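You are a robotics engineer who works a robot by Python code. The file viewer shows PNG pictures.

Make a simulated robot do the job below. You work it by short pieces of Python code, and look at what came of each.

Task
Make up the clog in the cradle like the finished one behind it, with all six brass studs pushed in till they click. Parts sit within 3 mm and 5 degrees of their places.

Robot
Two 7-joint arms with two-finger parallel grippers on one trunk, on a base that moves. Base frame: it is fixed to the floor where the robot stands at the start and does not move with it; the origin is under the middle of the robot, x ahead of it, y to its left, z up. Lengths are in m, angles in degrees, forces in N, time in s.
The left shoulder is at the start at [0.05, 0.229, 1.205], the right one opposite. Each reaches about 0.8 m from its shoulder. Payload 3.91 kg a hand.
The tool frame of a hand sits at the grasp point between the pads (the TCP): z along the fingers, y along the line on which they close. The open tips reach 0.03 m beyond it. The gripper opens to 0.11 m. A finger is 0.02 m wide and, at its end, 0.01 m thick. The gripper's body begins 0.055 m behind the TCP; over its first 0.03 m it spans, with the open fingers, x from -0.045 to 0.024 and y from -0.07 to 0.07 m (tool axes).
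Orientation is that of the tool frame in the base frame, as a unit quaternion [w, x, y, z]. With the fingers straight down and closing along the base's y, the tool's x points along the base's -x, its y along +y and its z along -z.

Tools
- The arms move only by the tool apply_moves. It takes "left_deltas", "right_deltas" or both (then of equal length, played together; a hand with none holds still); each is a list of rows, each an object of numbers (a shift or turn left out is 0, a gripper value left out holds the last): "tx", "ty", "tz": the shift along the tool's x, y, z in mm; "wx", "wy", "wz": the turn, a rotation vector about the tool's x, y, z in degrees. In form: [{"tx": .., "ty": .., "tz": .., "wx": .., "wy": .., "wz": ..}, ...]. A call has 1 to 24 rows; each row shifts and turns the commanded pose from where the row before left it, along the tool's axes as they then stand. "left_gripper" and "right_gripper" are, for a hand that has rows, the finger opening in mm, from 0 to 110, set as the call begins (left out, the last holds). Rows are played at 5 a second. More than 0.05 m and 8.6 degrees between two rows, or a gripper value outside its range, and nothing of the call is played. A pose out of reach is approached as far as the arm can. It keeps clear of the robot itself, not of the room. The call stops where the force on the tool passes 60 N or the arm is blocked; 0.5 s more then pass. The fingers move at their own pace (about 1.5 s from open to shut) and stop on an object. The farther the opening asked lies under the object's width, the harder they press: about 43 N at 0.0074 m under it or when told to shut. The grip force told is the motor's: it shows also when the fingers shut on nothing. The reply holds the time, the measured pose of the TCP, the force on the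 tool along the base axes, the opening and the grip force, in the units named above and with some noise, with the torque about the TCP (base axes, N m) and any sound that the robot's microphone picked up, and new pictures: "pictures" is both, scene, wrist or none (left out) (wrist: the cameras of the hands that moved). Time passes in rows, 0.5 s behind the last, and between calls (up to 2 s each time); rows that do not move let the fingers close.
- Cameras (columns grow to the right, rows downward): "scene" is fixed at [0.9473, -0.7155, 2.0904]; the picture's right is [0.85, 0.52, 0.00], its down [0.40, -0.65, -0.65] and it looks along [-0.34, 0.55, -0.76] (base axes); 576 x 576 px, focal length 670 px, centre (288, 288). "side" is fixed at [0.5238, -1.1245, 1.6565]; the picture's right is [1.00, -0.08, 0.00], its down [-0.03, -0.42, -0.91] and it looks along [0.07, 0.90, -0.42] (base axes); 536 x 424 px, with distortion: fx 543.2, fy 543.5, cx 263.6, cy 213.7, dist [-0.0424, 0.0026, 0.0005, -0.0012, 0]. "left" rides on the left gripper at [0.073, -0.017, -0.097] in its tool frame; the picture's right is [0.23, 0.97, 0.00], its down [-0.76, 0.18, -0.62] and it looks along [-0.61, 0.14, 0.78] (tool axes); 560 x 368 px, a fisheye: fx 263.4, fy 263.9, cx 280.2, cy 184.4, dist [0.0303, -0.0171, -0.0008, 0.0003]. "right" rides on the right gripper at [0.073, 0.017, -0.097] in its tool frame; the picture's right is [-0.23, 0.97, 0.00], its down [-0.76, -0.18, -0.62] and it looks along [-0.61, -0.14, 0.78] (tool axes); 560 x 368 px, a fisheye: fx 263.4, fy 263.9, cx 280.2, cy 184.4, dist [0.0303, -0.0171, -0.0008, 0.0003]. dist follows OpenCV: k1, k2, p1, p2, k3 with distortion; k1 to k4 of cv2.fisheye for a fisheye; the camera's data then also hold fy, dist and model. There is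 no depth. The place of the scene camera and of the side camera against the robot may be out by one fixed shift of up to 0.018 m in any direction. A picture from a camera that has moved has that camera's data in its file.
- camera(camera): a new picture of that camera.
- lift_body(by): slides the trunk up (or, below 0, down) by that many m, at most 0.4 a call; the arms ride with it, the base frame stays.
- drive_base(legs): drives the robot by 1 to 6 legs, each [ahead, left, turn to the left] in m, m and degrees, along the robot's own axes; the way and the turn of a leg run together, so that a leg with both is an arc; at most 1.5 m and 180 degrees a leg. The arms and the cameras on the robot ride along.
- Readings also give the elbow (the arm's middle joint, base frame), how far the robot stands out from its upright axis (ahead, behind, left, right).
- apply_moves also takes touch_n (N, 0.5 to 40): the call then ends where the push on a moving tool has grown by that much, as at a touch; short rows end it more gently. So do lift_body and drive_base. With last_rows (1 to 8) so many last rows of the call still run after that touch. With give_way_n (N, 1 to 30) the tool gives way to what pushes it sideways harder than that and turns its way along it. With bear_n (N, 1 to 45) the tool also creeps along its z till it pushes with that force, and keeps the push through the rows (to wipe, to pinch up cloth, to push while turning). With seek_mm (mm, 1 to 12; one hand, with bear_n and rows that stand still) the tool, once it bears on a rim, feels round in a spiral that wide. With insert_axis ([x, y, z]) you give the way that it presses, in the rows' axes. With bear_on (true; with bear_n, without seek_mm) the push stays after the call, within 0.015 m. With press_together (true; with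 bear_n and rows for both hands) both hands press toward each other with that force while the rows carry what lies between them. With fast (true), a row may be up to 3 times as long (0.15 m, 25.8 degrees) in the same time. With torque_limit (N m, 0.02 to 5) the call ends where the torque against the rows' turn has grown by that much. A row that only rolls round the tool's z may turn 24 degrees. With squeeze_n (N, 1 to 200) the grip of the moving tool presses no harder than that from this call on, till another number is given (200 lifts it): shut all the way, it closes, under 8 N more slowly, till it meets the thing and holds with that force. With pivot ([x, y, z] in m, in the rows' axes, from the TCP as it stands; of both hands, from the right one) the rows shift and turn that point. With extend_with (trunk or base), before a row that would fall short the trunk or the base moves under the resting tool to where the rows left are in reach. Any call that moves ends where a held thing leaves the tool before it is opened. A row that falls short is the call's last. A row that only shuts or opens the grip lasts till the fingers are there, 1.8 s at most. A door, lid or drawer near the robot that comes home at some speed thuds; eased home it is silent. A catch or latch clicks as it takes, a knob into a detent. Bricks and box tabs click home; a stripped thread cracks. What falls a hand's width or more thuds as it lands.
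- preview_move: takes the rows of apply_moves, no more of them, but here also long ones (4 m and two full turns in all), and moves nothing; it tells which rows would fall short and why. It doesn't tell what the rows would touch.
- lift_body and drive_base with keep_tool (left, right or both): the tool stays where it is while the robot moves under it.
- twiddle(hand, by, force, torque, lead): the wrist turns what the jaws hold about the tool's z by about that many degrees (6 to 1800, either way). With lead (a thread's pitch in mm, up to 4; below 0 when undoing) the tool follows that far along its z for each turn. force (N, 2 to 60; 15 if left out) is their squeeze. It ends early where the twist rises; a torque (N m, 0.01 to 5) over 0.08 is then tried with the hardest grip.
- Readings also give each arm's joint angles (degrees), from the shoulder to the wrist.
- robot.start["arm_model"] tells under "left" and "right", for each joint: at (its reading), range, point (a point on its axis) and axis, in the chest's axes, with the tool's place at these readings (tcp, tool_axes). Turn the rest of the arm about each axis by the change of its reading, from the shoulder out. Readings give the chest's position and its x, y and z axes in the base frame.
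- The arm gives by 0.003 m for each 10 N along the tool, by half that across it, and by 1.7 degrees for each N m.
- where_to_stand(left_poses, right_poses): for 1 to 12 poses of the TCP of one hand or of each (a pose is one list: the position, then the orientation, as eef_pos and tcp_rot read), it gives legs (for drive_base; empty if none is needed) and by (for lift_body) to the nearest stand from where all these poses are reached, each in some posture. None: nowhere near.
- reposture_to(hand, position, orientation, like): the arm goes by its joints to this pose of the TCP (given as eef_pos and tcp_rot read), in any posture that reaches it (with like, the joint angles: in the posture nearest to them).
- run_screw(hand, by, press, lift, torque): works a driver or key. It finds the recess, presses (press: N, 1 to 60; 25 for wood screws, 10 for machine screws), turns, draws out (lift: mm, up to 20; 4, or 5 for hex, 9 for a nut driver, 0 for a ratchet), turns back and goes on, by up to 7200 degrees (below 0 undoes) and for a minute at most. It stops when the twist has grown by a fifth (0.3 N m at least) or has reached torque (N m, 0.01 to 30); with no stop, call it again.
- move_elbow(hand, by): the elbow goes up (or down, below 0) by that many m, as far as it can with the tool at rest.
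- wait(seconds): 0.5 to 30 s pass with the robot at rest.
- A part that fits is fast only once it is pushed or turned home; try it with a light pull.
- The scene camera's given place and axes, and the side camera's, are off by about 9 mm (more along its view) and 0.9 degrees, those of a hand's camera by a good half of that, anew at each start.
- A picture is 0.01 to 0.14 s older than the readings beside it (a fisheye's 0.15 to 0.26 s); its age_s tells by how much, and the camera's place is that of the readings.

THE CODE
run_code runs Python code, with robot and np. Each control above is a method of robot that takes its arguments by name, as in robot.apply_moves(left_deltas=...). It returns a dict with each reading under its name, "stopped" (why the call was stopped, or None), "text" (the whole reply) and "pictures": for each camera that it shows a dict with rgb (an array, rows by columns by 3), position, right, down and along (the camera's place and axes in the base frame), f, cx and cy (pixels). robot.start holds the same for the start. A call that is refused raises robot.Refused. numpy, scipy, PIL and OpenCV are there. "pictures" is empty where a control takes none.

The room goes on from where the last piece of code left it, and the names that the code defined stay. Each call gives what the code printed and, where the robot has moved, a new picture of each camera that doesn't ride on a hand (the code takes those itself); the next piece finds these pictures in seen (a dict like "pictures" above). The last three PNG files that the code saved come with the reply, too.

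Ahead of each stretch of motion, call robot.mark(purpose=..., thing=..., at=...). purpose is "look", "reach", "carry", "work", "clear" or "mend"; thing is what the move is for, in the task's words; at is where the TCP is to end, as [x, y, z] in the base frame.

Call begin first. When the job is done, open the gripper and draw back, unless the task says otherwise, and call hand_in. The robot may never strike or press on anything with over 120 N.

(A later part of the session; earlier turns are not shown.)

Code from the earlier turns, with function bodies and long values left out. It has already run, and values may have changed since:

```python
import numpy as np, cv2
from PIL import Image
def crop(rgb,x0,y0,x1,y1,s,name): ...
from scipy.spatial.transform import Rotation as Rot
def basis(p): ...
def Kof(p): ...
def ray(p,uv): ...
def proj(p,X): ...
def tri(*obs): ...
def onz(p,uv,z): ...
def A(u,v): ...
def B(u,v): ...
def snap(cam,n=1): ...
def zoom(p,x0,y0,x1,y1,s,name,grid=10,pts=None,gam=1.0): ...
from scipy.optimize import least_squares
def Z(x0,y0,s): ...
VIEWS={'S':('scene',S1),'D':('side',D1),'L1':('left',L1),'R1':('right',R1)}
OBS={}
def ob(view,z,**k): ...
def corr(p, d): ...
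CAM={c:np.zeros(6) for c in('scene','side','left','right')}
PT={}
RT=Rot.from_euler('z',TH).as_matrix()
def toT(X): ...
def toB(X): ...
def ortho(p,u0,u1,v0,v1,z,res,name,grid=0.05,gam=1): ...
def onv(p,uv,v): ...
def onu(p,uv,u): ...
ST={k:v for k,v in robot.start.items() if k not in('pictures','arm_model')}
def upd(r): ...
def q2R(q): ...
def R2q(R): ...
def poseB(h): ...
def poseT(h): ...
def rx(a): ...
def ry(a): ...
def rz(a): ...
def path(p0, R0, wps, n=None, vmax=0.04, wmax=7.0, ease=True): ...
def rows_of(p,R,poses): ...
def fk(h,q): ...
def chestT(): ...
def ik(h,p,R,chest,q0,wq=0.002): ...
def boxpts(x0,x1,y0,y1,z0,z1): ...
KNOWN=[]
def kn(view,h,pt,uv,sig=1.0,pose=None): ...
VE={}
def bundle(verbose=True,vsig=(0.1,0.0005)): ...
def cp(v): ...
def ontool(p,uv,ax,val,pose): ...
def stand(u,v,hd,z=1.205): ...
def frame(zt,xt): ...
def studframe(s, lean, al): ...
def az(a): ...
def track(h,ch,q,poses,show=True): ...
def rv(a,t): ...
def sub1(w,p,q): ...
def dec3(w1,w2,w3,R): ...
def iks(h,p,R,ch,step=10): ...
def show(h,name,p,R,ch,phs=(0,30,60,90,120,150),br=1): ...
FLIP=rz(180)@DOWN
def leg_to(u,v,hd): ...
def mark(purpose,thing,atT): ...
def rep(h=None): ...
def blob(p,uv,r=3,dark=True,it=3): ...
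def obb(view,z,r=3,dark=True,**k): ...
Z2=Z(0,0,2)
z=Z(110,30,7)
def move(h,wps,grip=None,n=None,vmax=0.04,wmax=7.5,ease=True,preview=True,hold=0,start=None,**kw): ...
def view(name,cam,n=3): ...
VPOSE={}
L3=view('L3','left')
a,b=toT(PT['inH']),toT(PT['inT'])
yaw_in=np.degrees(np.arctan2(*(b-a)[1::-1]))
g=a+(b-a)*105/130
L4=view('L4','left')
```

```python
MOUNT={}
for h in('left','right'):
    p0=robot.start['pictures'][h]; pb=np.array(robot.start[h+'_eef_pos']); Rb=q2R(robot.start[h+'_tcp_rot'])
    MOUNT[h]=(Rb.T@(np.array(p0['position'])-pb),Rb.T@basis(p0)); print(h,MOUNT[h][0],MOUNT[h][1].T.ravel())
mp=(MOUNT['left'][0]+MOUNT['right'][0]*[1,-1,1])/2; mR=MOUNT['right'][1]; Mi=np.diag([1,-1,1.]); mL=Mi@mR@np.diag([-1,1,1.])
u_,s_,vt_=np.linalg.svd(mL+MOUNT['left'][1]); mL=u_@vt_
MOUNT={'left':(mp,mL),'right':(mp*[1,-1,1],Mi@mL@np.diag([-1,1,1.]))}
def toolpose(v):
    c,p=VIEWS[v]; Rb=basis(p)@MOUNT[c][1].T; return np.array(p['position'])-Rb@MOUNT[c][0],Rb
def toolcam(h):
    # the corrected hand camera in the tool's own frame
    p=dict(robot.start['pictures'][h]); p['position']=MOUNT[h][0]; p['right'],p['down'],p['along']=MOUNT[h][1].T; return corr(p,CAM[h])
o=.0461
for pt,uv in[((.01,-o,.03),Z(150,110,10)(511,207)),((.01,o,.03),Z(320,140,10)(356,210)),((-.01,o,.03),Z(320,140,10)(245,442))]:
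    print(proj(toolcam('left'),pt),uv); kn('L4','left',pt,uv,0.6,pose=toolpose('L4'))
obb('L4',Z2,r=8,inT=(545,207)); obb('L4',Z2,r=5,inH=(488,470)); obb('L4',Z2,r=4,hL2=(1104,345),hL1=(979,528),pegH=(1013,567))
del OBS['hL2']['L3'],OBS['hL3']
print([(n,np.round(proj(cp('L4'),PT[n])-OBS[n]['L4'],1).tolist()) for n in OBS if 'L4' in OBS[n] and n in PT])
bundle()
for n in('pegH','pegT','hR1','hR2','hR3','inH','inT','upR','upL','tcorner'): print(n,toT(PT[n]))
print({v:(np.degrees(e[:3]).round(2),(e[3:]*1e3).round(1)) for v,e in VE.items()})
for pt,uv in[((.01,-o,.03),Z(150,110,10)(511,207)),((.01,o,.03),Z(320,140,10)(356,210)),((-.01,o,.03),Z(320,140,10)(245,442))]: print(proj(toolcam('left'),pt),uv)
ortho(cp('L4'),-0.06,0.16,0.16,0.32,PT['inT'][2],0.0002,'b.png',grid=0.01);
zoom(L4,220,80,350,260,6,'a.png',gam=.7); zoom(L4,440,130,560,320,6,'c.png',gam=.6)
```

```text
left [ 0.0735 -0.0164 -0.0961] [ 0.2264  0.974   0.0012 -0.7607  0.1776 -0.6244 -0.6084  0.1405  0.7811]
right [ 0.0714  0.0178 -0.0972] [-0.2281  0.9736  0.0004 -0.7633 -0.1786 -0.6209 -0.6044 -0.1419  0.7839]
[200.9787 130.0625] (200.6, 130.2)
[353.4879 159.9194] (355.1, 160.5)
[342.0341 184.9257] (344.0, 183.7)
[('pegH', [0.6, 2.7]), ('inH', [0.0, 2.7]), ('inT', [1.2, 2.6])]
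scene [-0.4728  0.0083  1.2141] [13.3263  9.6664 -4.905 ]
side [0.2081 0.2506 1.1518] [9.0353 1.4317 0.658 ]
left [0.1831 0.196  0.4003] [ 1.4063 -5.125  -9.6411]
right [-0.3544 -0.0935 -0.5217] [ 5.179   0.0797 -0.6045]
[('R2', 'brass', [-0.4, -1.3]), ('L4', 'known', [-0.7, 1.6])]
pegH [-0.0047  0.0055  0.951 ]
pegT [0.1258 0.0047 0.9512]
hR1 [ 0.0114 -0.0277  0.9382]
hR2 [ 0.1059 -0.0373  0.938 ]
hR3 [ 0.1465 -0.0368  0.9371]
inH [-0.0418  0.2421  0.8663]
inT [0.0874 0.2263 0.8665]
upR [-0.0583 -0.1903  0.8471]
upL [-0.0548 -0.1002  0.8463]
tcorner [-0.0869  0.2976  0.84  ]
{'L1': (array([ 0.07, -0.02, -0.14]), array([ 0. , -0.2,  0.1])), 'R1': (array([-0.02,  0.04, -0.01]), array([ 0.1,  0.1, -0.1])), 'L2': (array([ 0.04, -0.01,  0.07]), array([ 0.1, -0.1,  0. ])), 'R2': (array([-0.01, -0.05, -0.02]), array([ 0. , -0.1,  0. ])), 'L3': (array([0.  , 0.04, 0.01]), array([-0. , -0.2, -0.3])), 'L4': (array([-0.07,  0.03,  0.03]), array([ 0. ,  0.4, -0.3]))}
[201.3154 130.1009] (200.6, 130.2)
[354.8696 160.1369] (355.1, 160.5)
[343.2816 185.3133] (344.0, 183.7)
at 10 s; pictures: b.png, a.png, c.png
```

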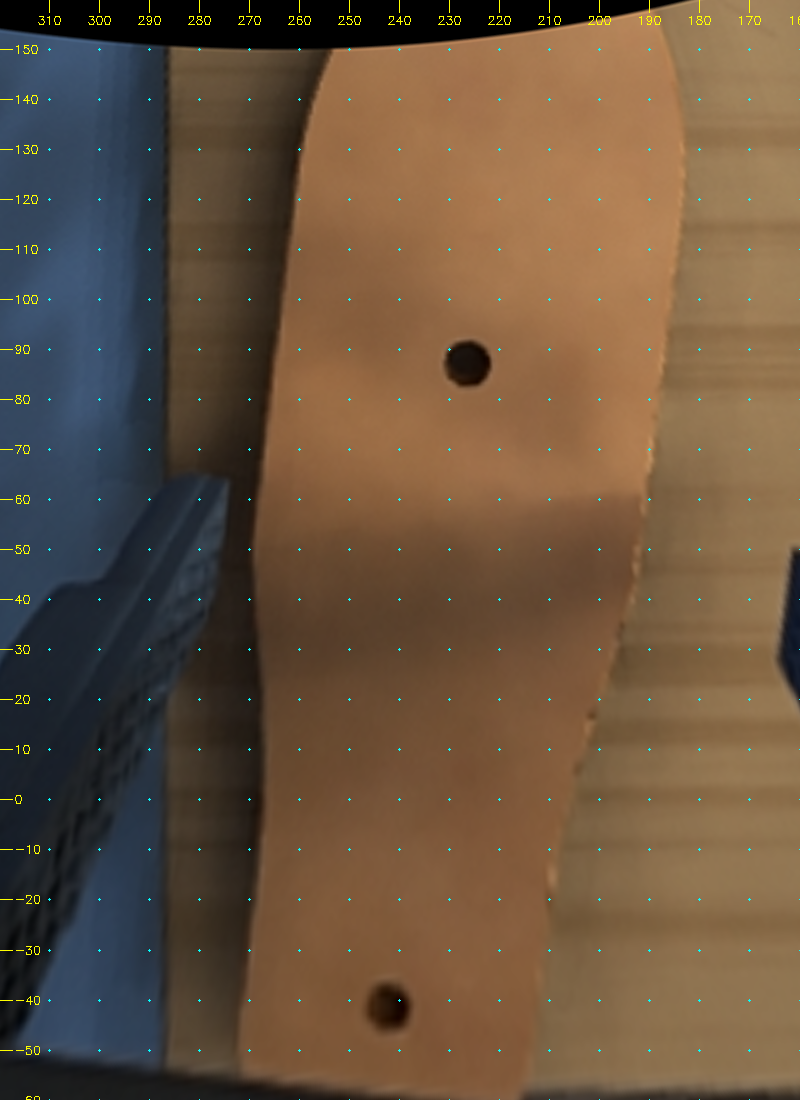

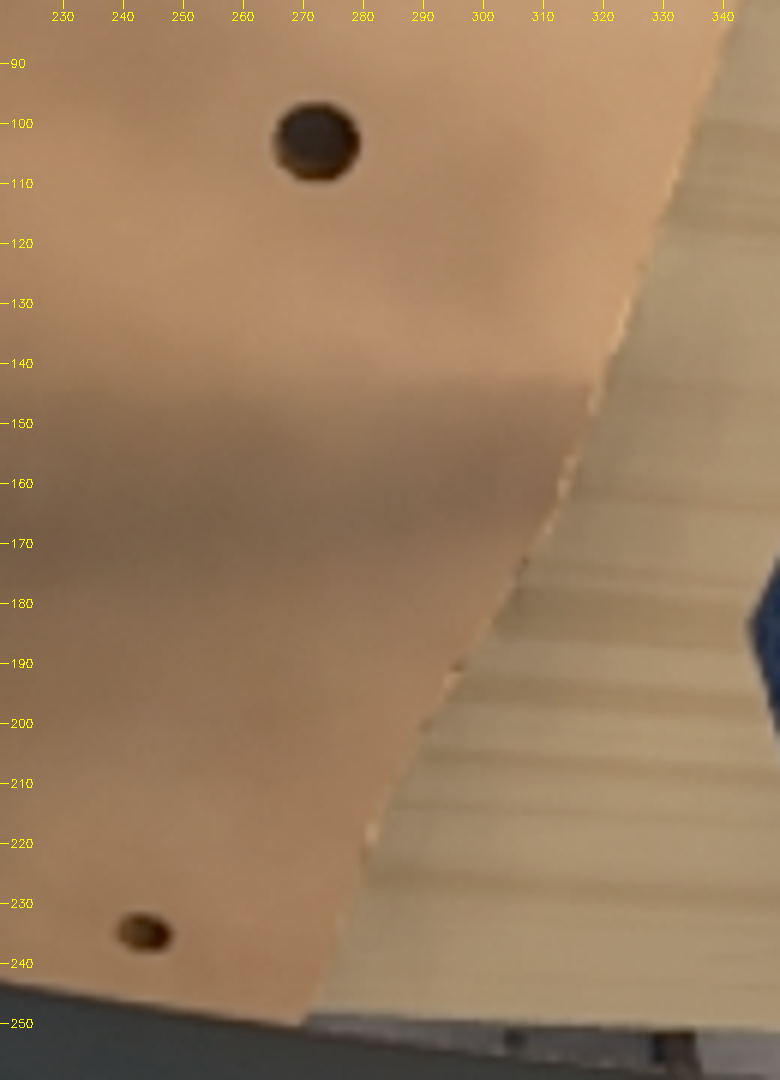

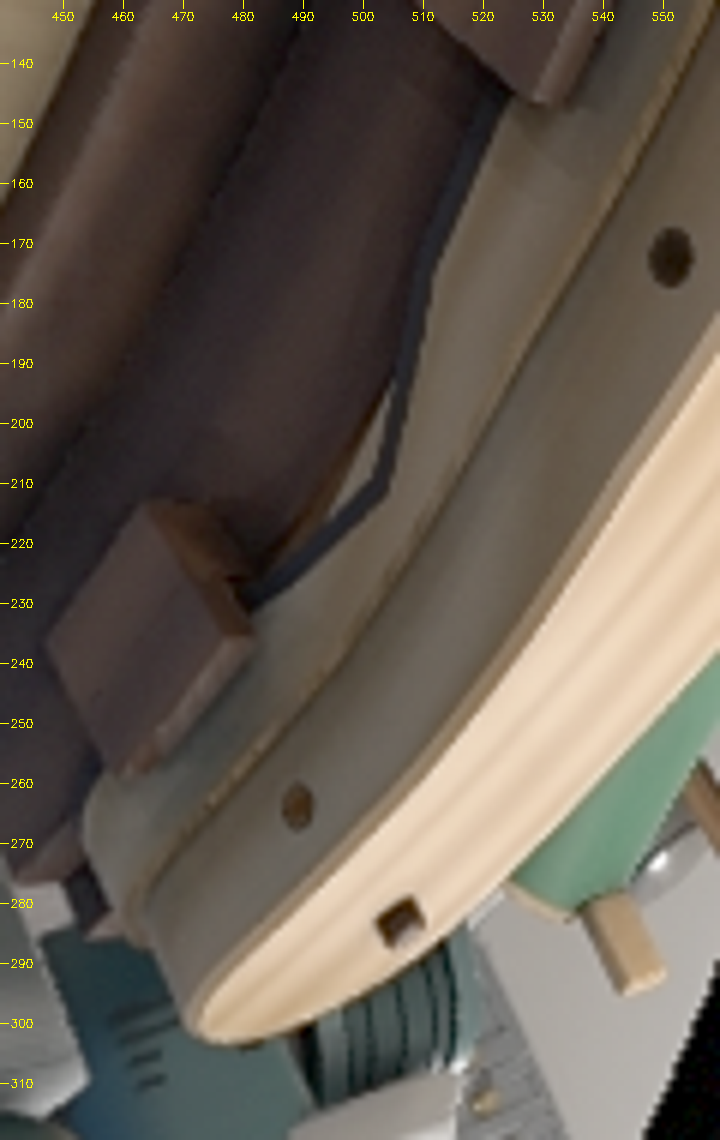

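```python
a,b=toT(PT['inH']),toT(PT['inT']); yaw_in=np.degrees(np.arctan2(*(b-a)[1::-1])); g=a+(b-a)*105/130; print(g,yaw_in)
move('left',[((g[0],.227,.905),rz(yaw_in)@FLIP),((g[0],.227,.892),rz(yaw_in)@FLIP)],grip=89,vmax=0.012,touch_n=6)
L5=view('L5','left'); zoom(L5,150,20,410,260,4,'a.png',grid=20,gam=.8)
obb('L5',Z(0,0,1),r=9,inT=tuple(proj(cp('L5'),PT['inT'])+.5))
print(proj(cp('L5'),PT['inT']),OBS['inT']['L5'])
```

```text
[0.0626 0.2294 0.8665] -6.968979837997542
>> left joints allow a turn about the tool's z of: [160.0, -180.0]
t 12.1 stopped None base [-0.3528 -0.2995] 19.8 chest z 1.2054
left [0.0621 0.2277 0.8918] z [ 0.005  0.005 -1.   ] x [ 0.993 -0.122  0.005] F [0.1 0.5 0.1] M [ 0.02 -0.02  0.04] open 0.0892 0.0 
   q [86.7, 41.5, -110.2, 59.8, -80.7, 69.3, -9.4] elbow [-0.219  0.194  1.187]
[280.9803 125.6968] (np.float64(284.0124668548456), np.float64(128.87954409374737))
at 12 s; pictures: scene, side, a.png
```

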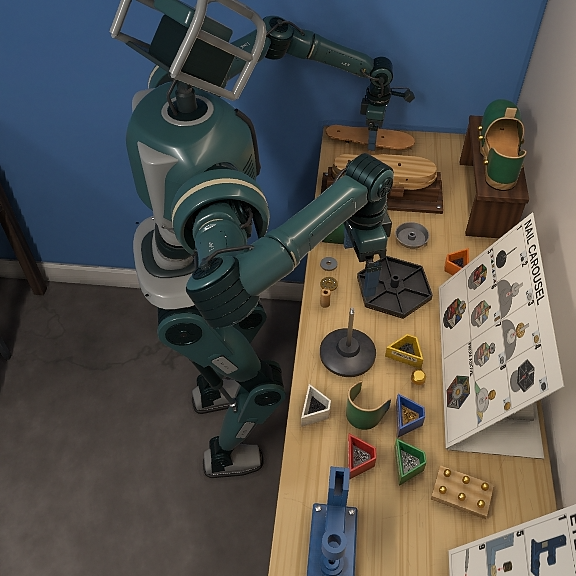

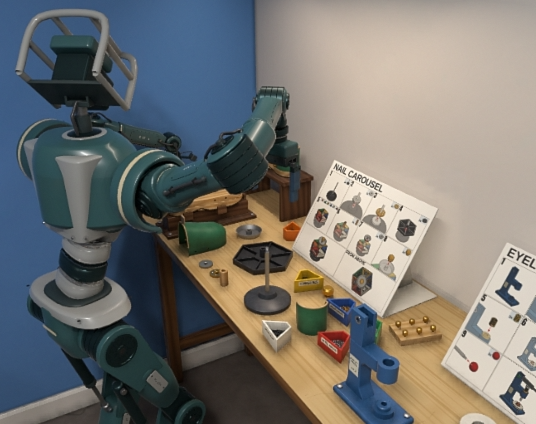

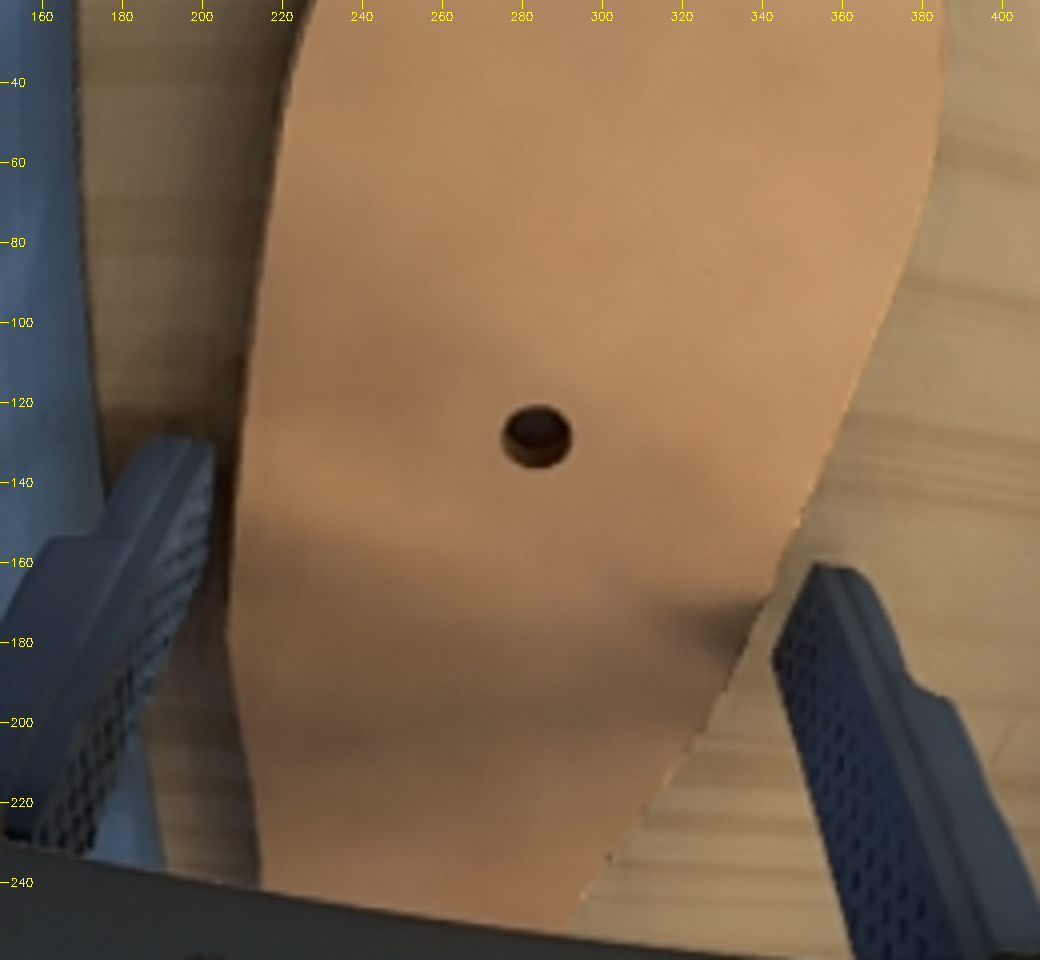

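```python
for i in range(5):
    q=robot.camera(camera='left')['pictures']['left']; print(toT(q['position']),q['along'],blob(q,OBS['inT']['L5'],9))
tc=toolcam('left'); I=(np.zeros(3),np.eye(3))
def edge(p,a,b,n=60,ch=None):
    # strongest step along the pixel segment a-b
    from scipy.ndimage import map_coordinates,gaussian_filter1d
    a=np.array(a,float);b=np.array(b,float); t=np.linspace(0,1,n); xy=a+np.outer(t,b-a); rgb=np.asarray(p['rgb'],float)
    s=np.array([map_coordinates(rgb[...,c],[xy[:,1],xy[:,0]],order=1) for c in range(3)])
    if ch is not None: s=(np.array(ch)@s)[None]
    gq=np.linalg.norm(gaussian_filter1d(s,n/np.linalg.norm(b-a)*.7,axis=1,order=1,mode='nearest'),axis=0); i=int(np.clip(np.argmax(gq),1,n-2))
    d=.5*(gq[i-1]-gq[i+1])/(gq[i-1]-2*gq[i]+gq[i+1]-1e-12); return a+(b-a)*(i+np.clip(d,-1,1))/(n-1)
def widths(v,z,us=(0.06,0.07,0.08,0.09,0.10,0.11)):
    p=cp(v); out=[]
    for u in us:
        c=.2263-(u-.0874)*.122; e=[]
        for sgn in(1,-1):
            uv=edge(p,proj(p,toB([u,c+sgn*.035,z])),proj(p,toB([u,c+sgn*.0415,z])),ch=(1,-1,0)); e.append(toT(onz(p,uv,z))[1])
        out.append((e[0]-e[1])*np.cos(np.radians(7)))
    return np.round(np.array(out)*1e3,1)
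for zz in(.8645,.8665,.8685):
    for v in('L3','L4','L5'): print(zz,v,widths(v,zz),toT(onz(cp(v),OBS['inT'][v],zz)))
zoom(L5,265,110,305,150,20,'a.png',gam=.5)
```

```text
[0.137  0.2339 0.989 ] [-0.5336 -0.3138 -0.7854] [284.0177 128.8717]
[0.137  0.2339 0.989 ] [-0.5336 -0.3138 -0.7854] [284.0165 128.8796]
[0.137  0.2339 0.989 ] [-0.5336 -0.3138 -0.7854] [284.0143 128.8797]
[0.137  0.2339 0.989 ] [-0.5336 -0.3138 -0.7854] [284.0069 128.8731]
[0.137  0.2339 0.989 ] [-0.5336 -0.3138 -0.7854] [284.0208 128.8776]
0.8645 L3 [79.1 78.9 79.  79.3 79.  79.5] [0.0868 0.227  0.8645]
0.8645 L4 [78.3 78.4 78.5 78.2 78.5 78.6] [0.0866 0.2263 0.8645]
0.8645 L5 [75.2 78.6 78.6 77.6 77.8 73.5] [0.0847 0.2244 0.8645]
0.8665 L3 [78.8 78.4 78.6 78.9 78.6 79. ] [0.0874 0.2262 0.8665]
0.8665 L4 [77.6 77.3 77.6 77.4 77.5 77.7] [0.0874 0.2264 0.8665]
0.8665 L5 [72.9 78.  77.9 78.3 77.9 78.1] [0.0857 0.2245 0.8665]
0.8685 L3 [78.1 77.6 77.9 78.2 77.8 78.2] [0.0879 0.2254 0.8685]
0.8685 L4 [76.8 76.4 76.7 76.7 76.4 76.7] [0.0882 0.2264 0.8685]
0.8685 L5 [76.9 77.1 77.  77.6 77.3 77.4] [0.0867 0.2247 0.8685]
at 12 s; pictures: a.png
```

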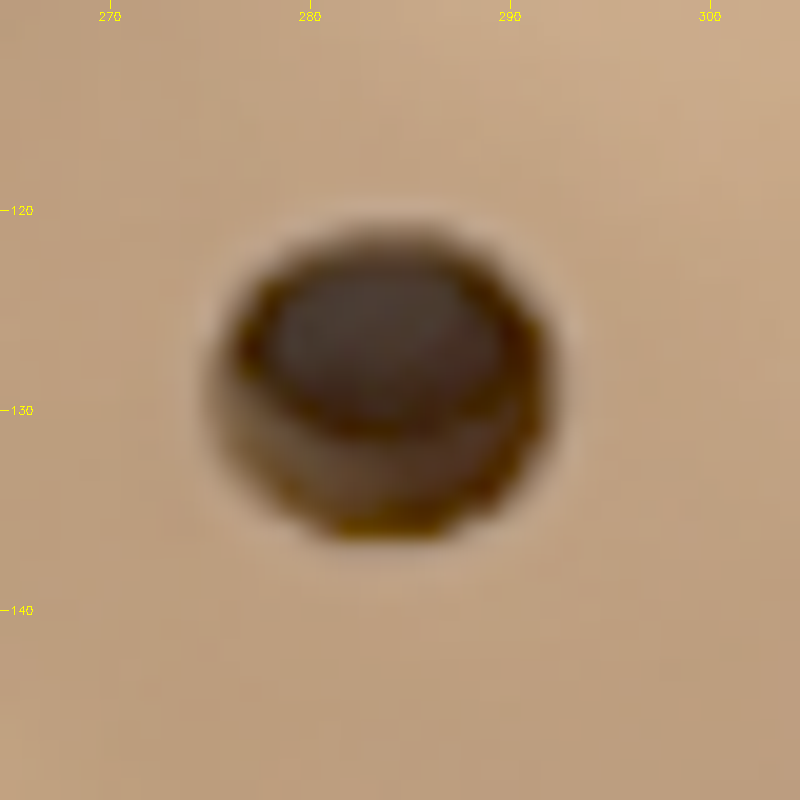

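```python
def still(h,n=4):
    ps=[];Rs=[];Fs=[]
    for i in range(n):
        upd(robot.wait(seconds=0.5)); p,R=poseB(h); ps.append(p);Rs.append(R);Fs.append(ST[h+'_force'])
    p0=np.mean(ps,0); R0_=Rot.from_matrix(Rs).mean().as_matrix()
    sd=(np.std(ps,0,ddof=1)*1e3,np.degrees(np.std([Rot.from_matrix(R@R0_.T).as_rotvec() for R in Rs],0,ddof=1)))
    ST[h+'_eef_pos']=list(p0); ST[h+'_tcp_rot']=R2q(R0_); return sd
def hold(h,grip,n=3,**kw):
    a={h+'_deltas':[{'tx':0}]*n,h+'_gripper':grip}; a.update(kw); r=upd(robot.apply_moves(**a))
    for l in r['text'].split('\n'):
        if not any(l.startswith(s) for s in('left_','right_','clock','trunk travel','robot x','stands out','chest')): print('>>',l)
    rep(h)
mark('reach','insole',(g[0],.227,.891))
r=upd(robot.apply_moves(left_deltas=[{'tz':0.8}])); 
hold('left',60,1,squeeze_n=30)
print(still('left',4)); rep('left')
print(toT(chestT()[1]@np.zeros(3)*0+toB(chestT()[0]+chestT()[1]@fk('left',ST['left_joint angles'])[0])))
L6=view('L6','left'); zoom(L6,150,20,410,260,4,'a.png',grid=20,gam=.8)
```

```text
>> left joints allow a turn about the tool's z of: [160.0, -180.0]
t 13.5 stopped None base [-0.3528 -0.2995] 19.8 chest z 1.2054
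left [0.0627 0.2265 0.8921] z [ 0.005  0.005 -1.   ] x [ 0.993 -0.122  0.005] F [ 0.5  0.3 -0.2] M [-0.01  0.04  0.04] open 0.0771 26.6 
   q [86.7, 41.3, -110.1, 59.5, -80.6, 69.3, -9.6] elbow [-0.218  0.193  1.185]
(array([0., 0., 0.]), array([0., 0., 0.]))
t 15.6 stopped None base [-0.3528 -0.2995] 19.8 chest z 1.2054
left [0.0627 0.2265 0.8921] z [ 0.005  0.003 -1.   ] x [ 0.993 -0.122  0.005] F [ 1.  -0.5 -0.2] M [-0.02 -0.    0.01] open 0.0771 27.7 
   q [86.7, 41.3, -110.1, 59.5, -80.6, 69.3, -9.6] elbow [-0.218  0.193  1.185]
[0.0642 0.2267 0.8929]
at 16 s; pictures: scene, side, a.png
```

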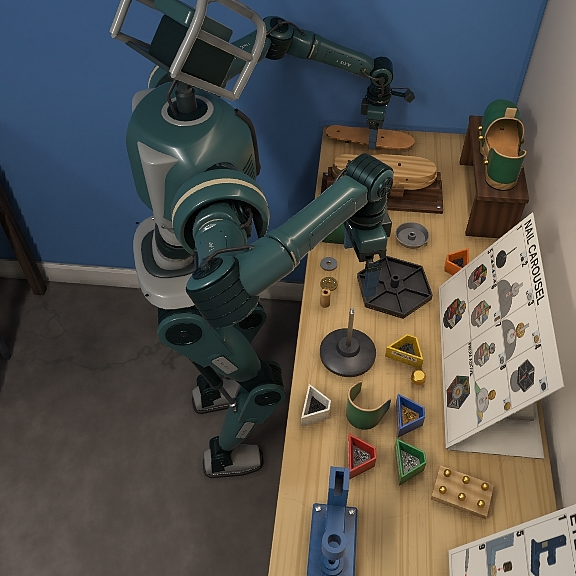

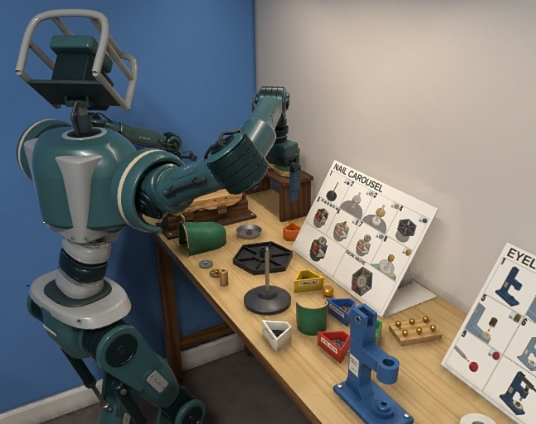

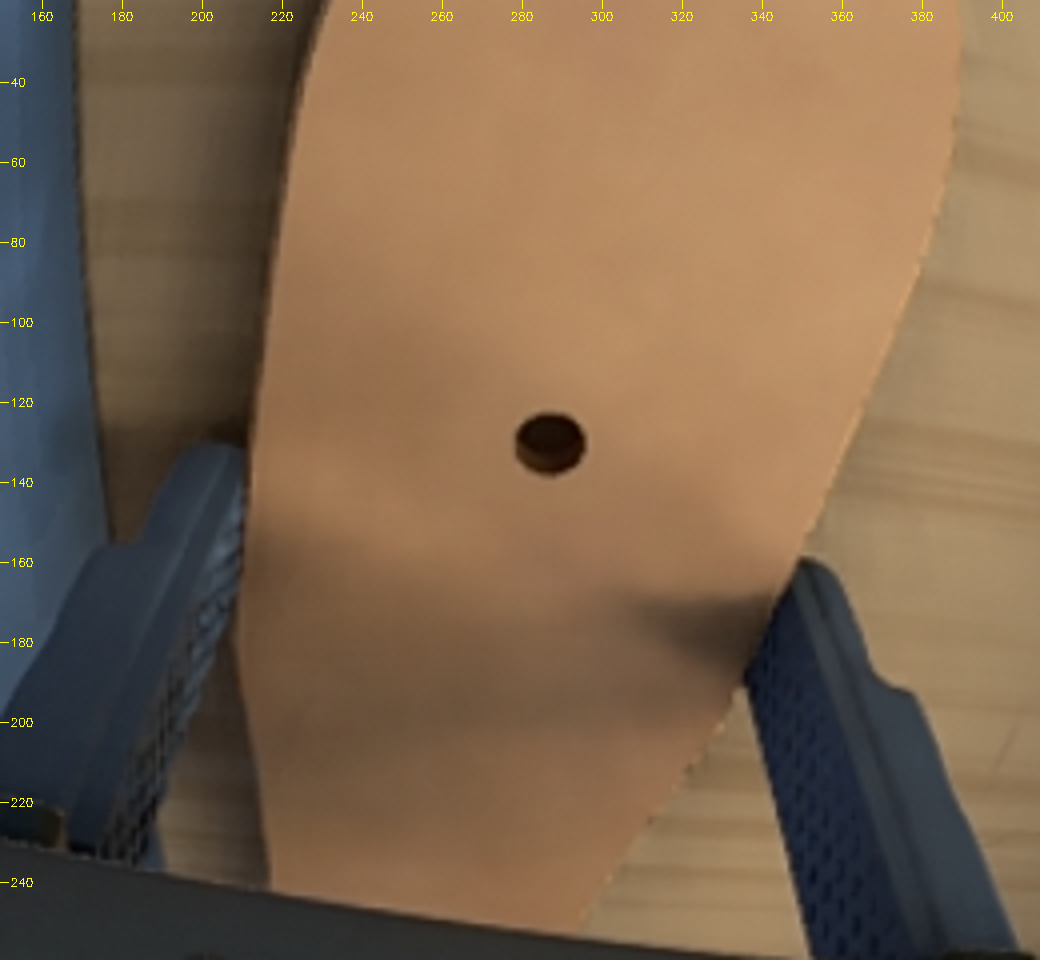

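```python
LOG=[]
def fkT(h):
    c,C=chestT(); a,B_,_=fk(h,ST[h+'_joint angles']); return c+C@a,C@B_
def cmpfk(h):
    p,R=poseT(h); a,B_=fkT(h); print('reading-fk mm',np.round((p-a)*1e3,1),'deg',np.round(np.degrees(Rot.from_matrix(R@B_.T).as_rotvec()),2))
cmpfk('left')
mark('carry','insole',(.1008,.005,.980))
Rp=rz(-.35)@FLIP
move('left',[((.064,.222,.93),rz(yaw_in)@FLIP),((.085,.16,1.008),rz(-3)@FLIP),((.1008,.062,1.018),Rp)],vmax=0.025)
cmpfk('left')
L7=view('L7','left'); zoom(L7,150,0,470,280,4,'a.png',grid=20,gam=.9)
```

```text
reading-fk mm [-1.5 -0.2 -0.8] deg [0.03 0.02 0.01]
>> left joints allow a turn about the tool's z of: [190.0, -150.0]
t 18.3 stopped None base [-0.3528 -0.2995] 19.8 chest z 1.2026
left [0.1014 0.0633 1.0194] z [ 0.002 -0.002 -1.   ] x [ 1.    -0.003  0.002] F [ 0.3  0.3 -0.7] M [ 0.02 -0.03 -0.01] open 0.0771 27.5 
   q [102.3, 31.3, -109.3, 76.4, -76.5, 80.1, 22.4] elbow [-0.181  0.158  1.256]
reading-fk mm [-0.1  0.8  1.1] deg [ 0.01 -0.01  0.05]
at 18 s; pictures: scene, side, a.png
```

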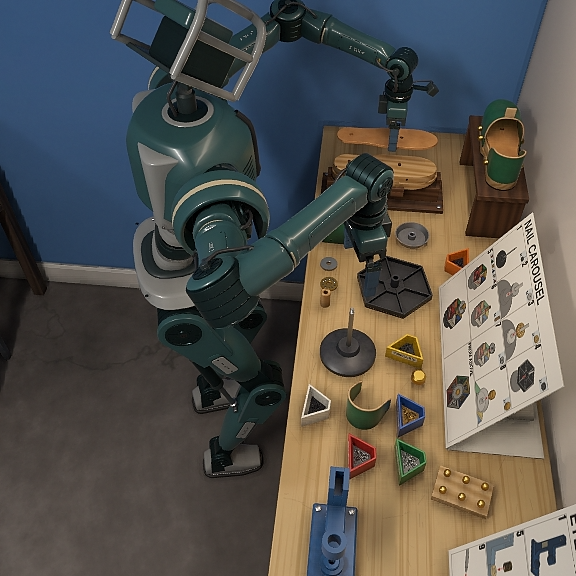

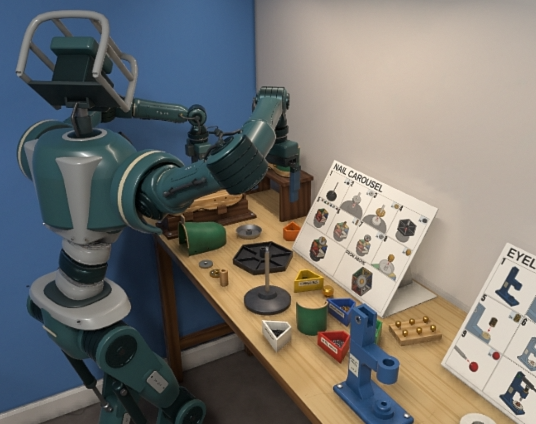

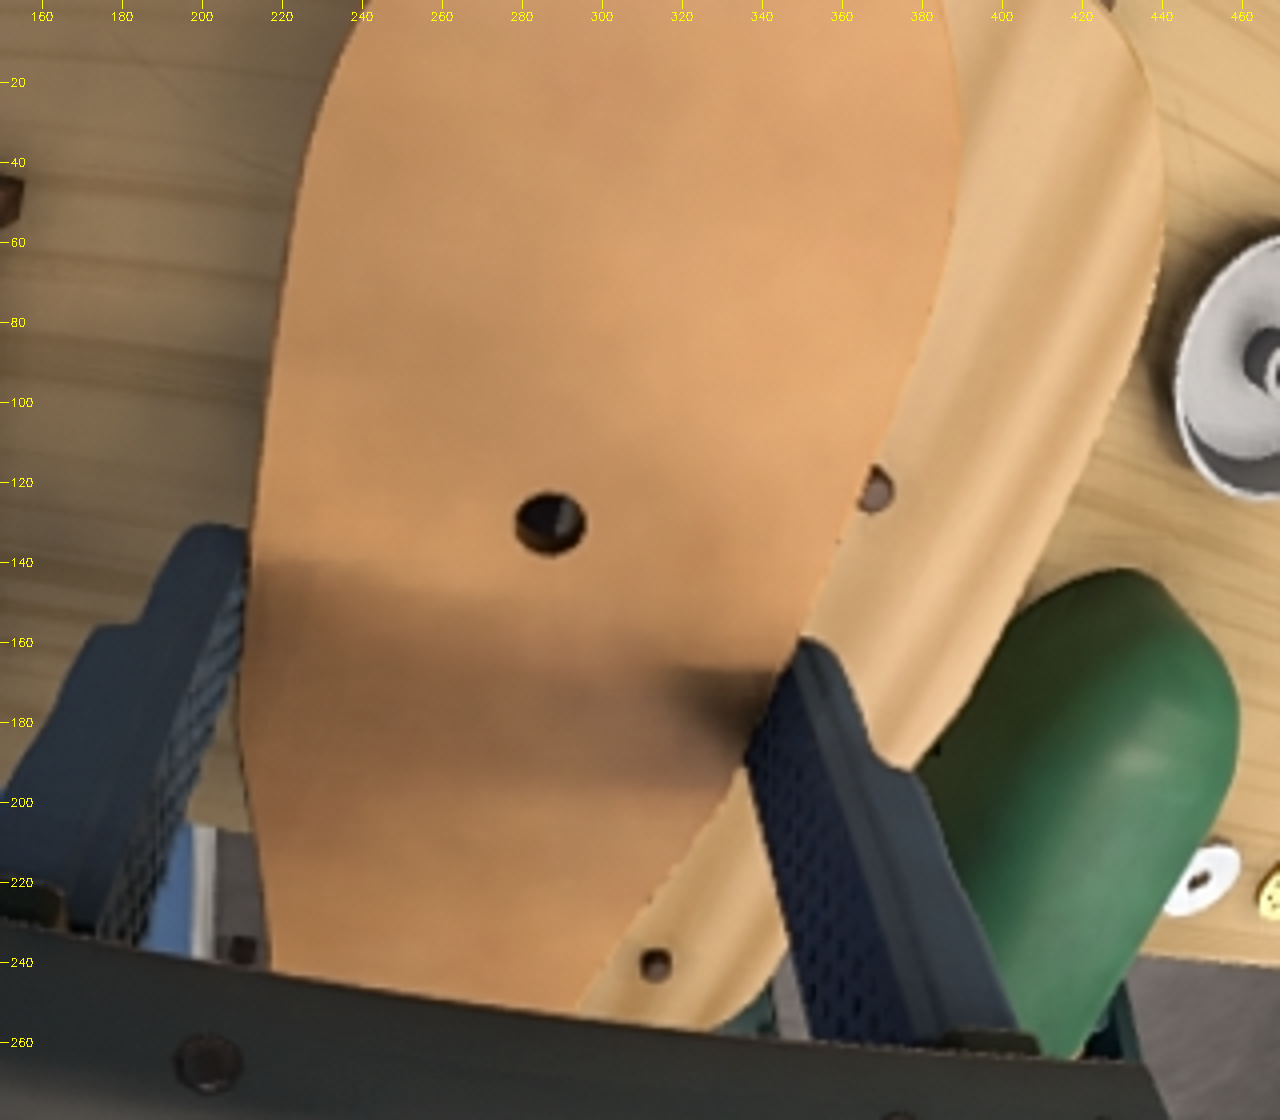

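```python
QV={'L2':[117.8,47.0,-70.8,116.4,-52.4,114.0,-99.0],'L3':[107.5,35.9,-108.1,78.1,-74.5,85.5,16.9],'L4':[90.7,42.4,-110.3,62.8,-80.3,73.0,-7.8],'L5':[86.7,41.5,-110.2,59.8,-80.7,69.3,-9.4],'L6':[86.7,41.3,-110.1,59.5,-80.6,69.3,-9.6],'L7':ST['left_joint angles'],'R2':[23.0,116.7,1.3,124.7,-54.8,95.7,-148.7]}
Cb=np.array(ST['chest axes']).T; print(ST['chest position'],Cb,ST['trunk travel left (down, up)'],ST['robot x, y, heading'])
for v,q in QV.items():
    h=VIEWS[v][0]; a,B_,_=fk(h,q); pb,Rb=toolpose(v)
    print(v,'implied chest',toT(pb-Cb@a),np.degrees(Rot.from_matrix(RT.T@Rb@(Cb@B_).T@RT).as_rotvec()).round(2), toT(VPOSE[v][0]-Cb@a) if v in VPOSE else '')
print(chestT()[0])
```

```text
[0.1975, 0.1147, 1.2026] [[ 0.7187 -0.6954  0.    ]
 [ 0.6954  0.7187  0.    ]
 [ 0.      0.      1.    ]] [-0.425, 0.078] [0.2001, 0.1169, 44.3]
L2 implied chest [-0.3567 -0.3008  1.2057] [-0.01 -0.05 -0.04] 
L3 implied chest [-0.3556 -0.3005  1.2051] [-0.05 -0.   -0.11] [-0.3565 -0.2991  1.2047]
L4 implied chest [-0.3545 -0.3001  1.2053] [-0.09 -0.16  0.12] [-0.3564 -0.3003  1.2053]
L5 implied chest [-0.3543 -0.3012  1.2052] [-0.09 -0.1  -0.13] [-0.3556 -0.2995  1.205 ]
L6 implied chest [-0.3559 -0.3005  1.2055] [-0.1   0.12  0.04] [-0.3566 -0.3005  1.2046]
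L7 implied chest [-0.355  -0.3008  1.2032] [ 0.03  0.03 -0.01] [-0.3562 -0.2995  1.2037]
R2 implied chest [-0.3566 -0.3006  1.2049] [-0.1  -0.01 -0.03] 
[-0.3561 -0.3004  1.2026]
at 18 s; pictures: none, as the robot has not moved
```

```python
MOUNT={'left':(np.array([.073,-.017,-.097]),MOUNT['left'][1]),'right':(np.array([.073,.017,-.097]),MOUNT['right'][1])}
# better mount axes from all views
Ms=[]
for v,q in QV.items():
    h=VIEWS[v][0]; M=(Cb@fk(h,q)[1]).T@basis(VIEWS[v][1]); Ms.append(M if h=='left' else Mi@M@np.diag([-1,1,1.]))
mL=Rot.from_matrix(Ms).mean().as_matrix(); MOUNT={'left':(MOUNT['left'][0],mL),'right':(MOUNT['right'][0],Mi@mL@np.diag([-1,1,1.]))}
CH={'pos':toB([-.3558,-.3003,1.2052]),'R':rz(np.degrees(np.arctan2(.6953,.71875)))}
def fkB(h,q=None):
    a,B_,_=fk(h,ST[h+'_joint angles'] if q is None else q); return CH['pos']+CH['R']@a,CH['R']@B_
def setpose(v,pose):
    h,p=VIEWS[v]; p=dict(p); pb,Rb=pose; p['position']=pb+Rb@MOUNT[h][0]; p['right'],p['down'],p['along']=(Rb@MOUNT[h][1]).T; VIEWS[v]=(h,p)
RAW={v:VIEWS[v] for v in VIEWS}
for v,q in QV.items(): setpose(v,fkB(VIEWS[v][0],q))
KNOWN[:]=[k for k in KNOWN if k[0]!='L4']
for pt,uv in[((.01,-o,.03),Z(150,110,10)(511,207)),((.01,o,.03),Z(320,140,10)(356,210)),((-.01,o,.03),Z(320,140,10)(245,442))]: kn('L4','left',pt,uv,0.8,pose=toolpose('L4'))
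z=Z(150,0,4)
obb('L7',z,r=5,pegH=(656,965)); ob('L7',z,wash=(1200,880),pegT=(874,489))
VE.clear(); bundle(vsig=(0.05,0.0004))
for n in('pegH','pegT','hR1','hR2','hR3','inH','inT','upR','upL','tcorner'): print(n,toT(PT[n]))
print({v:(np.degrees(e[:3]).round(2),(e[3:]*1e3).round(1)) for v,e in VE.items()})
for v in('L3','L4','L5'): print(v,widths(v,PT['inT'][2]),toT(onz(corr(VIEWS[v][1],CAM['left']),OBS['inT'][v],PT['inT'][2])))
zoom(L7,350,105,390,145,20,'a.png',pts=proj(cp('L7'),PT['pegT'])); zoom(L7,295,220,335,260,20,'b.png',pts=proj(cp('L7'),PT['pegH']))
```

```text
scene [-0.3632  0.0409  1.0875] [13.1011 12.0805 -5.6817]
side [0.3206 0.241  1.0769] [ 9.6029  2.7593 -0.5689]
left [0.105  0.2046 0.3262] [  0.8912  -4.9831 -10.7321]
right [-0.4758 -0.0385 -0.5212] [ 4.4402  0.3023 -1.2456]
[('L2', 'yelA', [-0.7, -1.0]), ('R2', 'brass', [-0.4, -1.2]), ('L4', 'known', [1.9, 0.2]), ('L4', 'known', [-1.1, 1.4]), ('L7', 'wash', [-1.7, 0.3])]
pegH [-0.0049  0.0055  0.9533]
pegT [0.1259 0.0047 0.9537]
hR1 [ 0.0116 -0.0277  0.9404]
hR2 [ 0.106  -0.0373  0.9403]
hR3 [ 0.1466 -0.0368  0.9396]
inH [-0.042   0.2419  0.869 ]
inT [0.0869 0.226  0.8698]
upR [-0.0577 -0.1902  0.8487]
upL [-0.0543 -0.1001  0.848 ]
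tcorner [-0.0871  0.2966  0.843 ]
{'L1': (array([ 0.02,  0.03, -0.03]), array([ 0.1, -0.2,  0. ])), 'R1': (array([-0.01,  0.03,  0.01]), array([ 0.1,  0.1, -0.1])), 'L2': (array([ 0.01, -0.03,  0.02]), array([-0. , -0. , -0.1])), 'R2': (array([ 0.  , -0.03, -0.02]), array([-0.1, -0.1,  0.1])), 'L3': (array([-0.03,  0.02,  0.  ]), array([ 0.2,  0.4, -0.1])), 'L4': (array([-0.03,  0.03,  0.01]), array([ 0.3,  1.1, -0.2])), 'L5': (array([ 0.01, -0.  , -0.  ]), array([-0. , -0.6, -0.1])), 'L6': (array([0., 0., 0.]), array([ 0.,  0., -0.])), 'L7': (array([ 0.02, -0.05,  0.  ]), array([-3. , -1.7,  0.2]))}
L3 [78.4 78.  78.1 78.5 78.2 78.5] [0.0876 0.2262 0.8698]
L4 [76.8 76.6 76.8 76.6 76.7 76.8] [0.0881 0.2266 0.8698]
L5 [76.9 77.  76.8 77.4 77.1 77.2] [0.0861 0.2259 0.8698]
at 18 s; pictures: a.png, b.png
```

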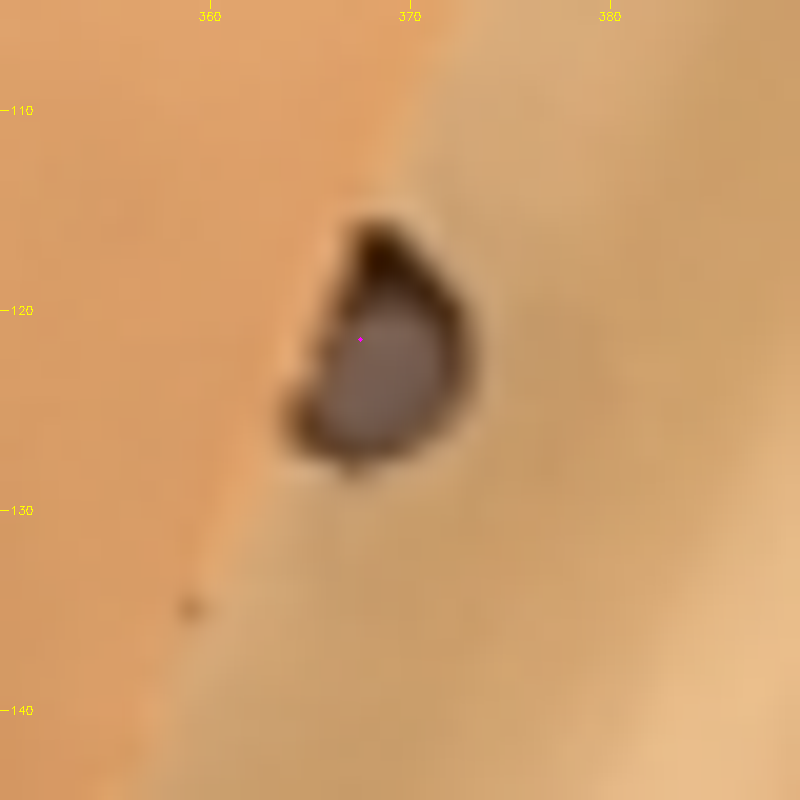

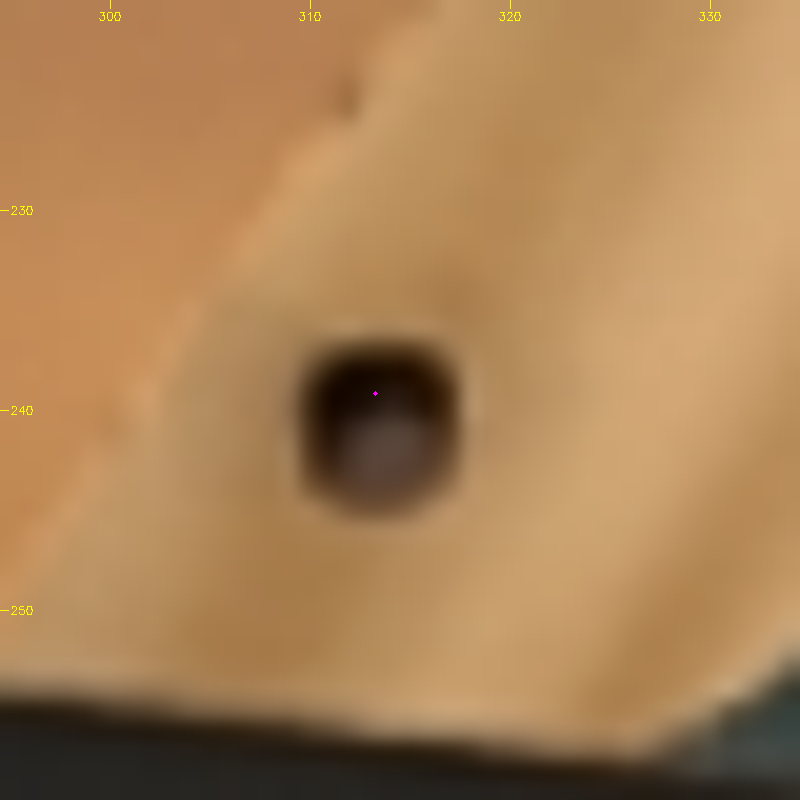

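```python
def tcv(v):
    h,p=VIEWS[v]; q=toolcam(h); q['rgb']=p['rgb']; return q
def onpl(p,uv,n,d0):
    o_,d=ray(p,uv); n=np.array(n,float); return o_+d*(d0-n@o_)/(n@d)
def toolortho(v,x0,x1,y0,y1,z,res,name,grid=.01,gam=1):
    p=tcv(v); xs=np.arange(x1,x0,-res); ys=np.arange(y0,y1,res); X,Y=np.meshgrid(xs,ys,indexing='ij')
    uv=proj(p,np.c_[X.ravel(),Y.ravel(),np.full(X.size,z)]).reshape(X.shape+(2,)).astype(np.float32)
    im=cv2.remap(np.asarray(p['rgb'],np.uint8),uv[...,0],uv[...,1],cv2.INTER_CUBIC)
    if gam!=1: im=(255*(im/255.)**gam).astype(np.uint8)
    for x in np.arange(np.ceil(x0/grid)*grid,x1,grid):
        Yy=int((x1-x)/res); cv2.putText(im,'%.0f'%(x*1000),(2,Yy+4),0,0.4,(255,255,0),1)
        for y in np.arange(np.ceil(y0/grid)*grid,y1,grid): cv2.circle(im,(int((y-y0)/res),Yy),1,(0,255,255),-1)
    for y in np.arange(np.ceil(y0/grid)*grid,y1,grid): cv2.putText(im,'%.0f'%(y*1000),(int((y-y0)/res)-10,12),0,0.4,(255,255,0),1)
    Image.fromarray(im).save(name)
def circ(p,c,r0,r1,toplane,n=24):
    E=np.array([toplane(edge(p,c+r0*np.array([np.cos(a),np.sin(a)]),c+r1*np.array([np.cos(a),np.sin(a)]))) for a in np.linspace(0,2*np.pi,n,endpoint=False)])
    s=least_squares(lambda x:np.hypot(E[:,0]-x[0],E[:,1]-x[1])-x[2],[E[:,0].mean(),E[:,1].mean(),.004],loss='soft_l1',f_scale=.0002); return s.x
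p=tcv('L7')
for zi in(.0235,.0255,.0275):
    E={1:[],-1:[]}
    for x in np.arange(-.015,.056,.005):
        for s in(1,-1):
            if abs(x)<.018: continue
            uv=edge(p,proj(p,[x,s*.036,zi]),proj(p,[x,s*.042,zi]),ch=(1,-1,0)); E[s].append(onz(p,uv,zi)[:2])
    f={s:np.polyfit(*np.array(E[s]).T,1) for s in E}
    print(zi,'edges',f,'hole',circ(p,np.array([287.,130]),6,11,lambda uv:onz(p,uv,zi))*1e3)
pT=(368.6,123.0); pH=(313.7,242.0)
for zp in(.060,.062,.064,.066): a,b=onz(p,pT,zp),onz(p,pH,zp); print(zp,a,b,np.linalg.norm(a-b),np.degrees(np.arctan2(*(a-b)[1::-1])))
toolortho('L7',-.08,.09,-.06,.06,.0255,.0002,'a.png',gam=.9)
toolortho('L7',-.13,.11,0,.12,.069,.00025,'b.png',gam=1.3)
```

```text
0.0235 edges {1: array([-0.0041,  0.0399]), -1: array([ 0.0013, -0.0391])} hole [22.7386  0.1327  4.7116]
0.0255 edges {1: array([-0.0033,  0.0408]), -1: array([ 0.0025, -0.0395])} hole [21.7725  0.4295  4.7865]
0.0275 edges {1: array([-0.0004,  0.0414]), -1: array([ 0.0064, -0.0399])} hole [20.8064  0.7263  4.8614]
0.06 [0.0249 0.0592 0.06  ] [-0.1041  0.0594  0.06  ] 0.12902735789955164 -0.07351421590548293
0.062 [0.0242 0.0602 0.062 ] [-0.1064  0.0604  0.062 ] 0.1306173739673918 -0.07351421590547248
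0.064 [0.0235 0.0611 0.064 ] [-0.1087  0.0613  0.064 ] 0.13220739003523196 -0.07351421590548031
0.066 [0.0228 0.0621 0.066 ] [-0.111   0.0623  0.066 ] 0.13379740610307211 -0.07351421590548202
at 18 s; pictures: a.png, b.png
```

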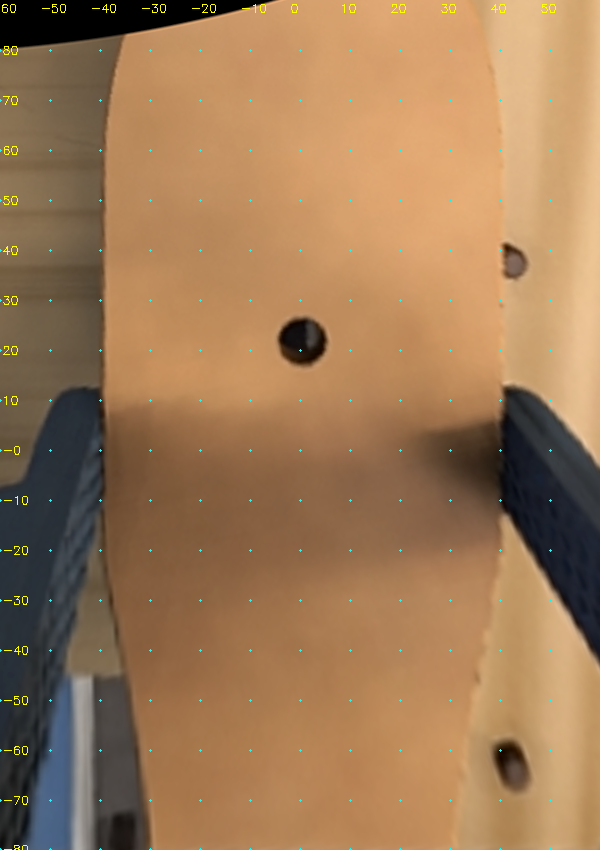

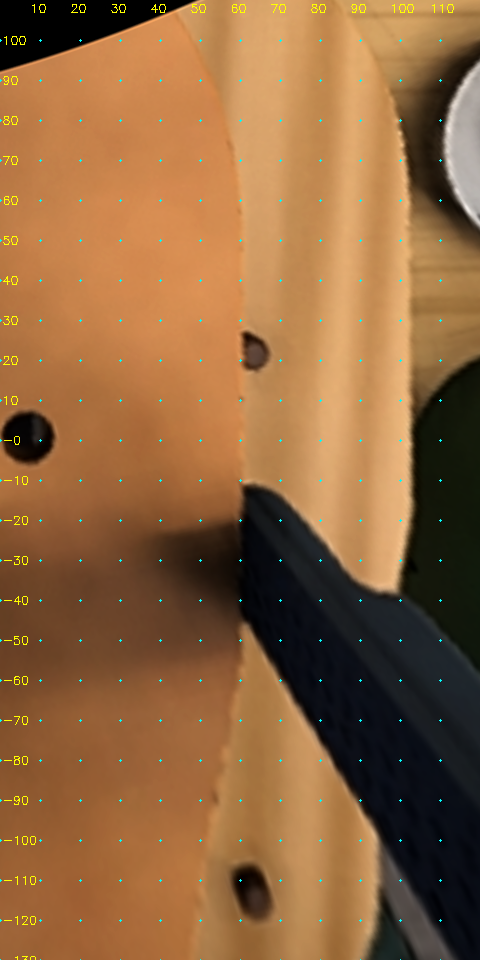

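```python
def rel(h,steps,grip=None,n=None,vmax=.02,wmax=5,ease=True,hold=0,**kw):
    # steps: waypoints (shift mm, rotvec deg) in the tool frame as it stands now
    wps=[(np.array(s[:3],float)/1e3,Rot.from_rotvec(np.radians(s[3:6] if len(s)>3 else[0,0,0])).as_matrix()) for s in steps]
    return move(h,wps,grip=grip,n=n,vmax=vmax,wmax=wmax,ease=ease,hold=hold,start=(np.zeros(3),np.eye(3)),**kw)
def view(name,cam,n=3):
    VIEWS[name]=(cam,snap(cam,n)); RAW[name]=VIEWS[name]
    if cam in('left','right'): VPOSE[name]=poseB(cam); QV[name]=list(ST[cam+'_joint angles'])
    return VIEWS[name][1]
rel('left',[(1,45,14),(1.2,60,29)],vmax=.015)
L8=view('L8','left'); zoom(L8,150,0,470,280,4,'a.png',grid=20,gam=.9); zoom(L8,267,110,307,150,20,'b.png',gam=.5)
```

```text
>> left joints allow a turn about the tool's z of: [200.0, -140.0]
t 20.2 stopped None base [-0.3528 -0.2995] 19.8 chest z 1.2026
left [0.1009 0.0018 0.9887] z [ 0.003 -0.003 -1.   ] x [ 1.    -0.007  0.003] F [ 0.5 -0.3 -0.8] M [ 0.03 -0.    0.01] open 0.0771 26.6 
   q [99.6, 26.1, -109.5, 80.3, -78.5, 76.5, 31.5] elbow [-0.158  0.139  1.242]
at 20 s; pictures: scene, side, a.png, b.png
```

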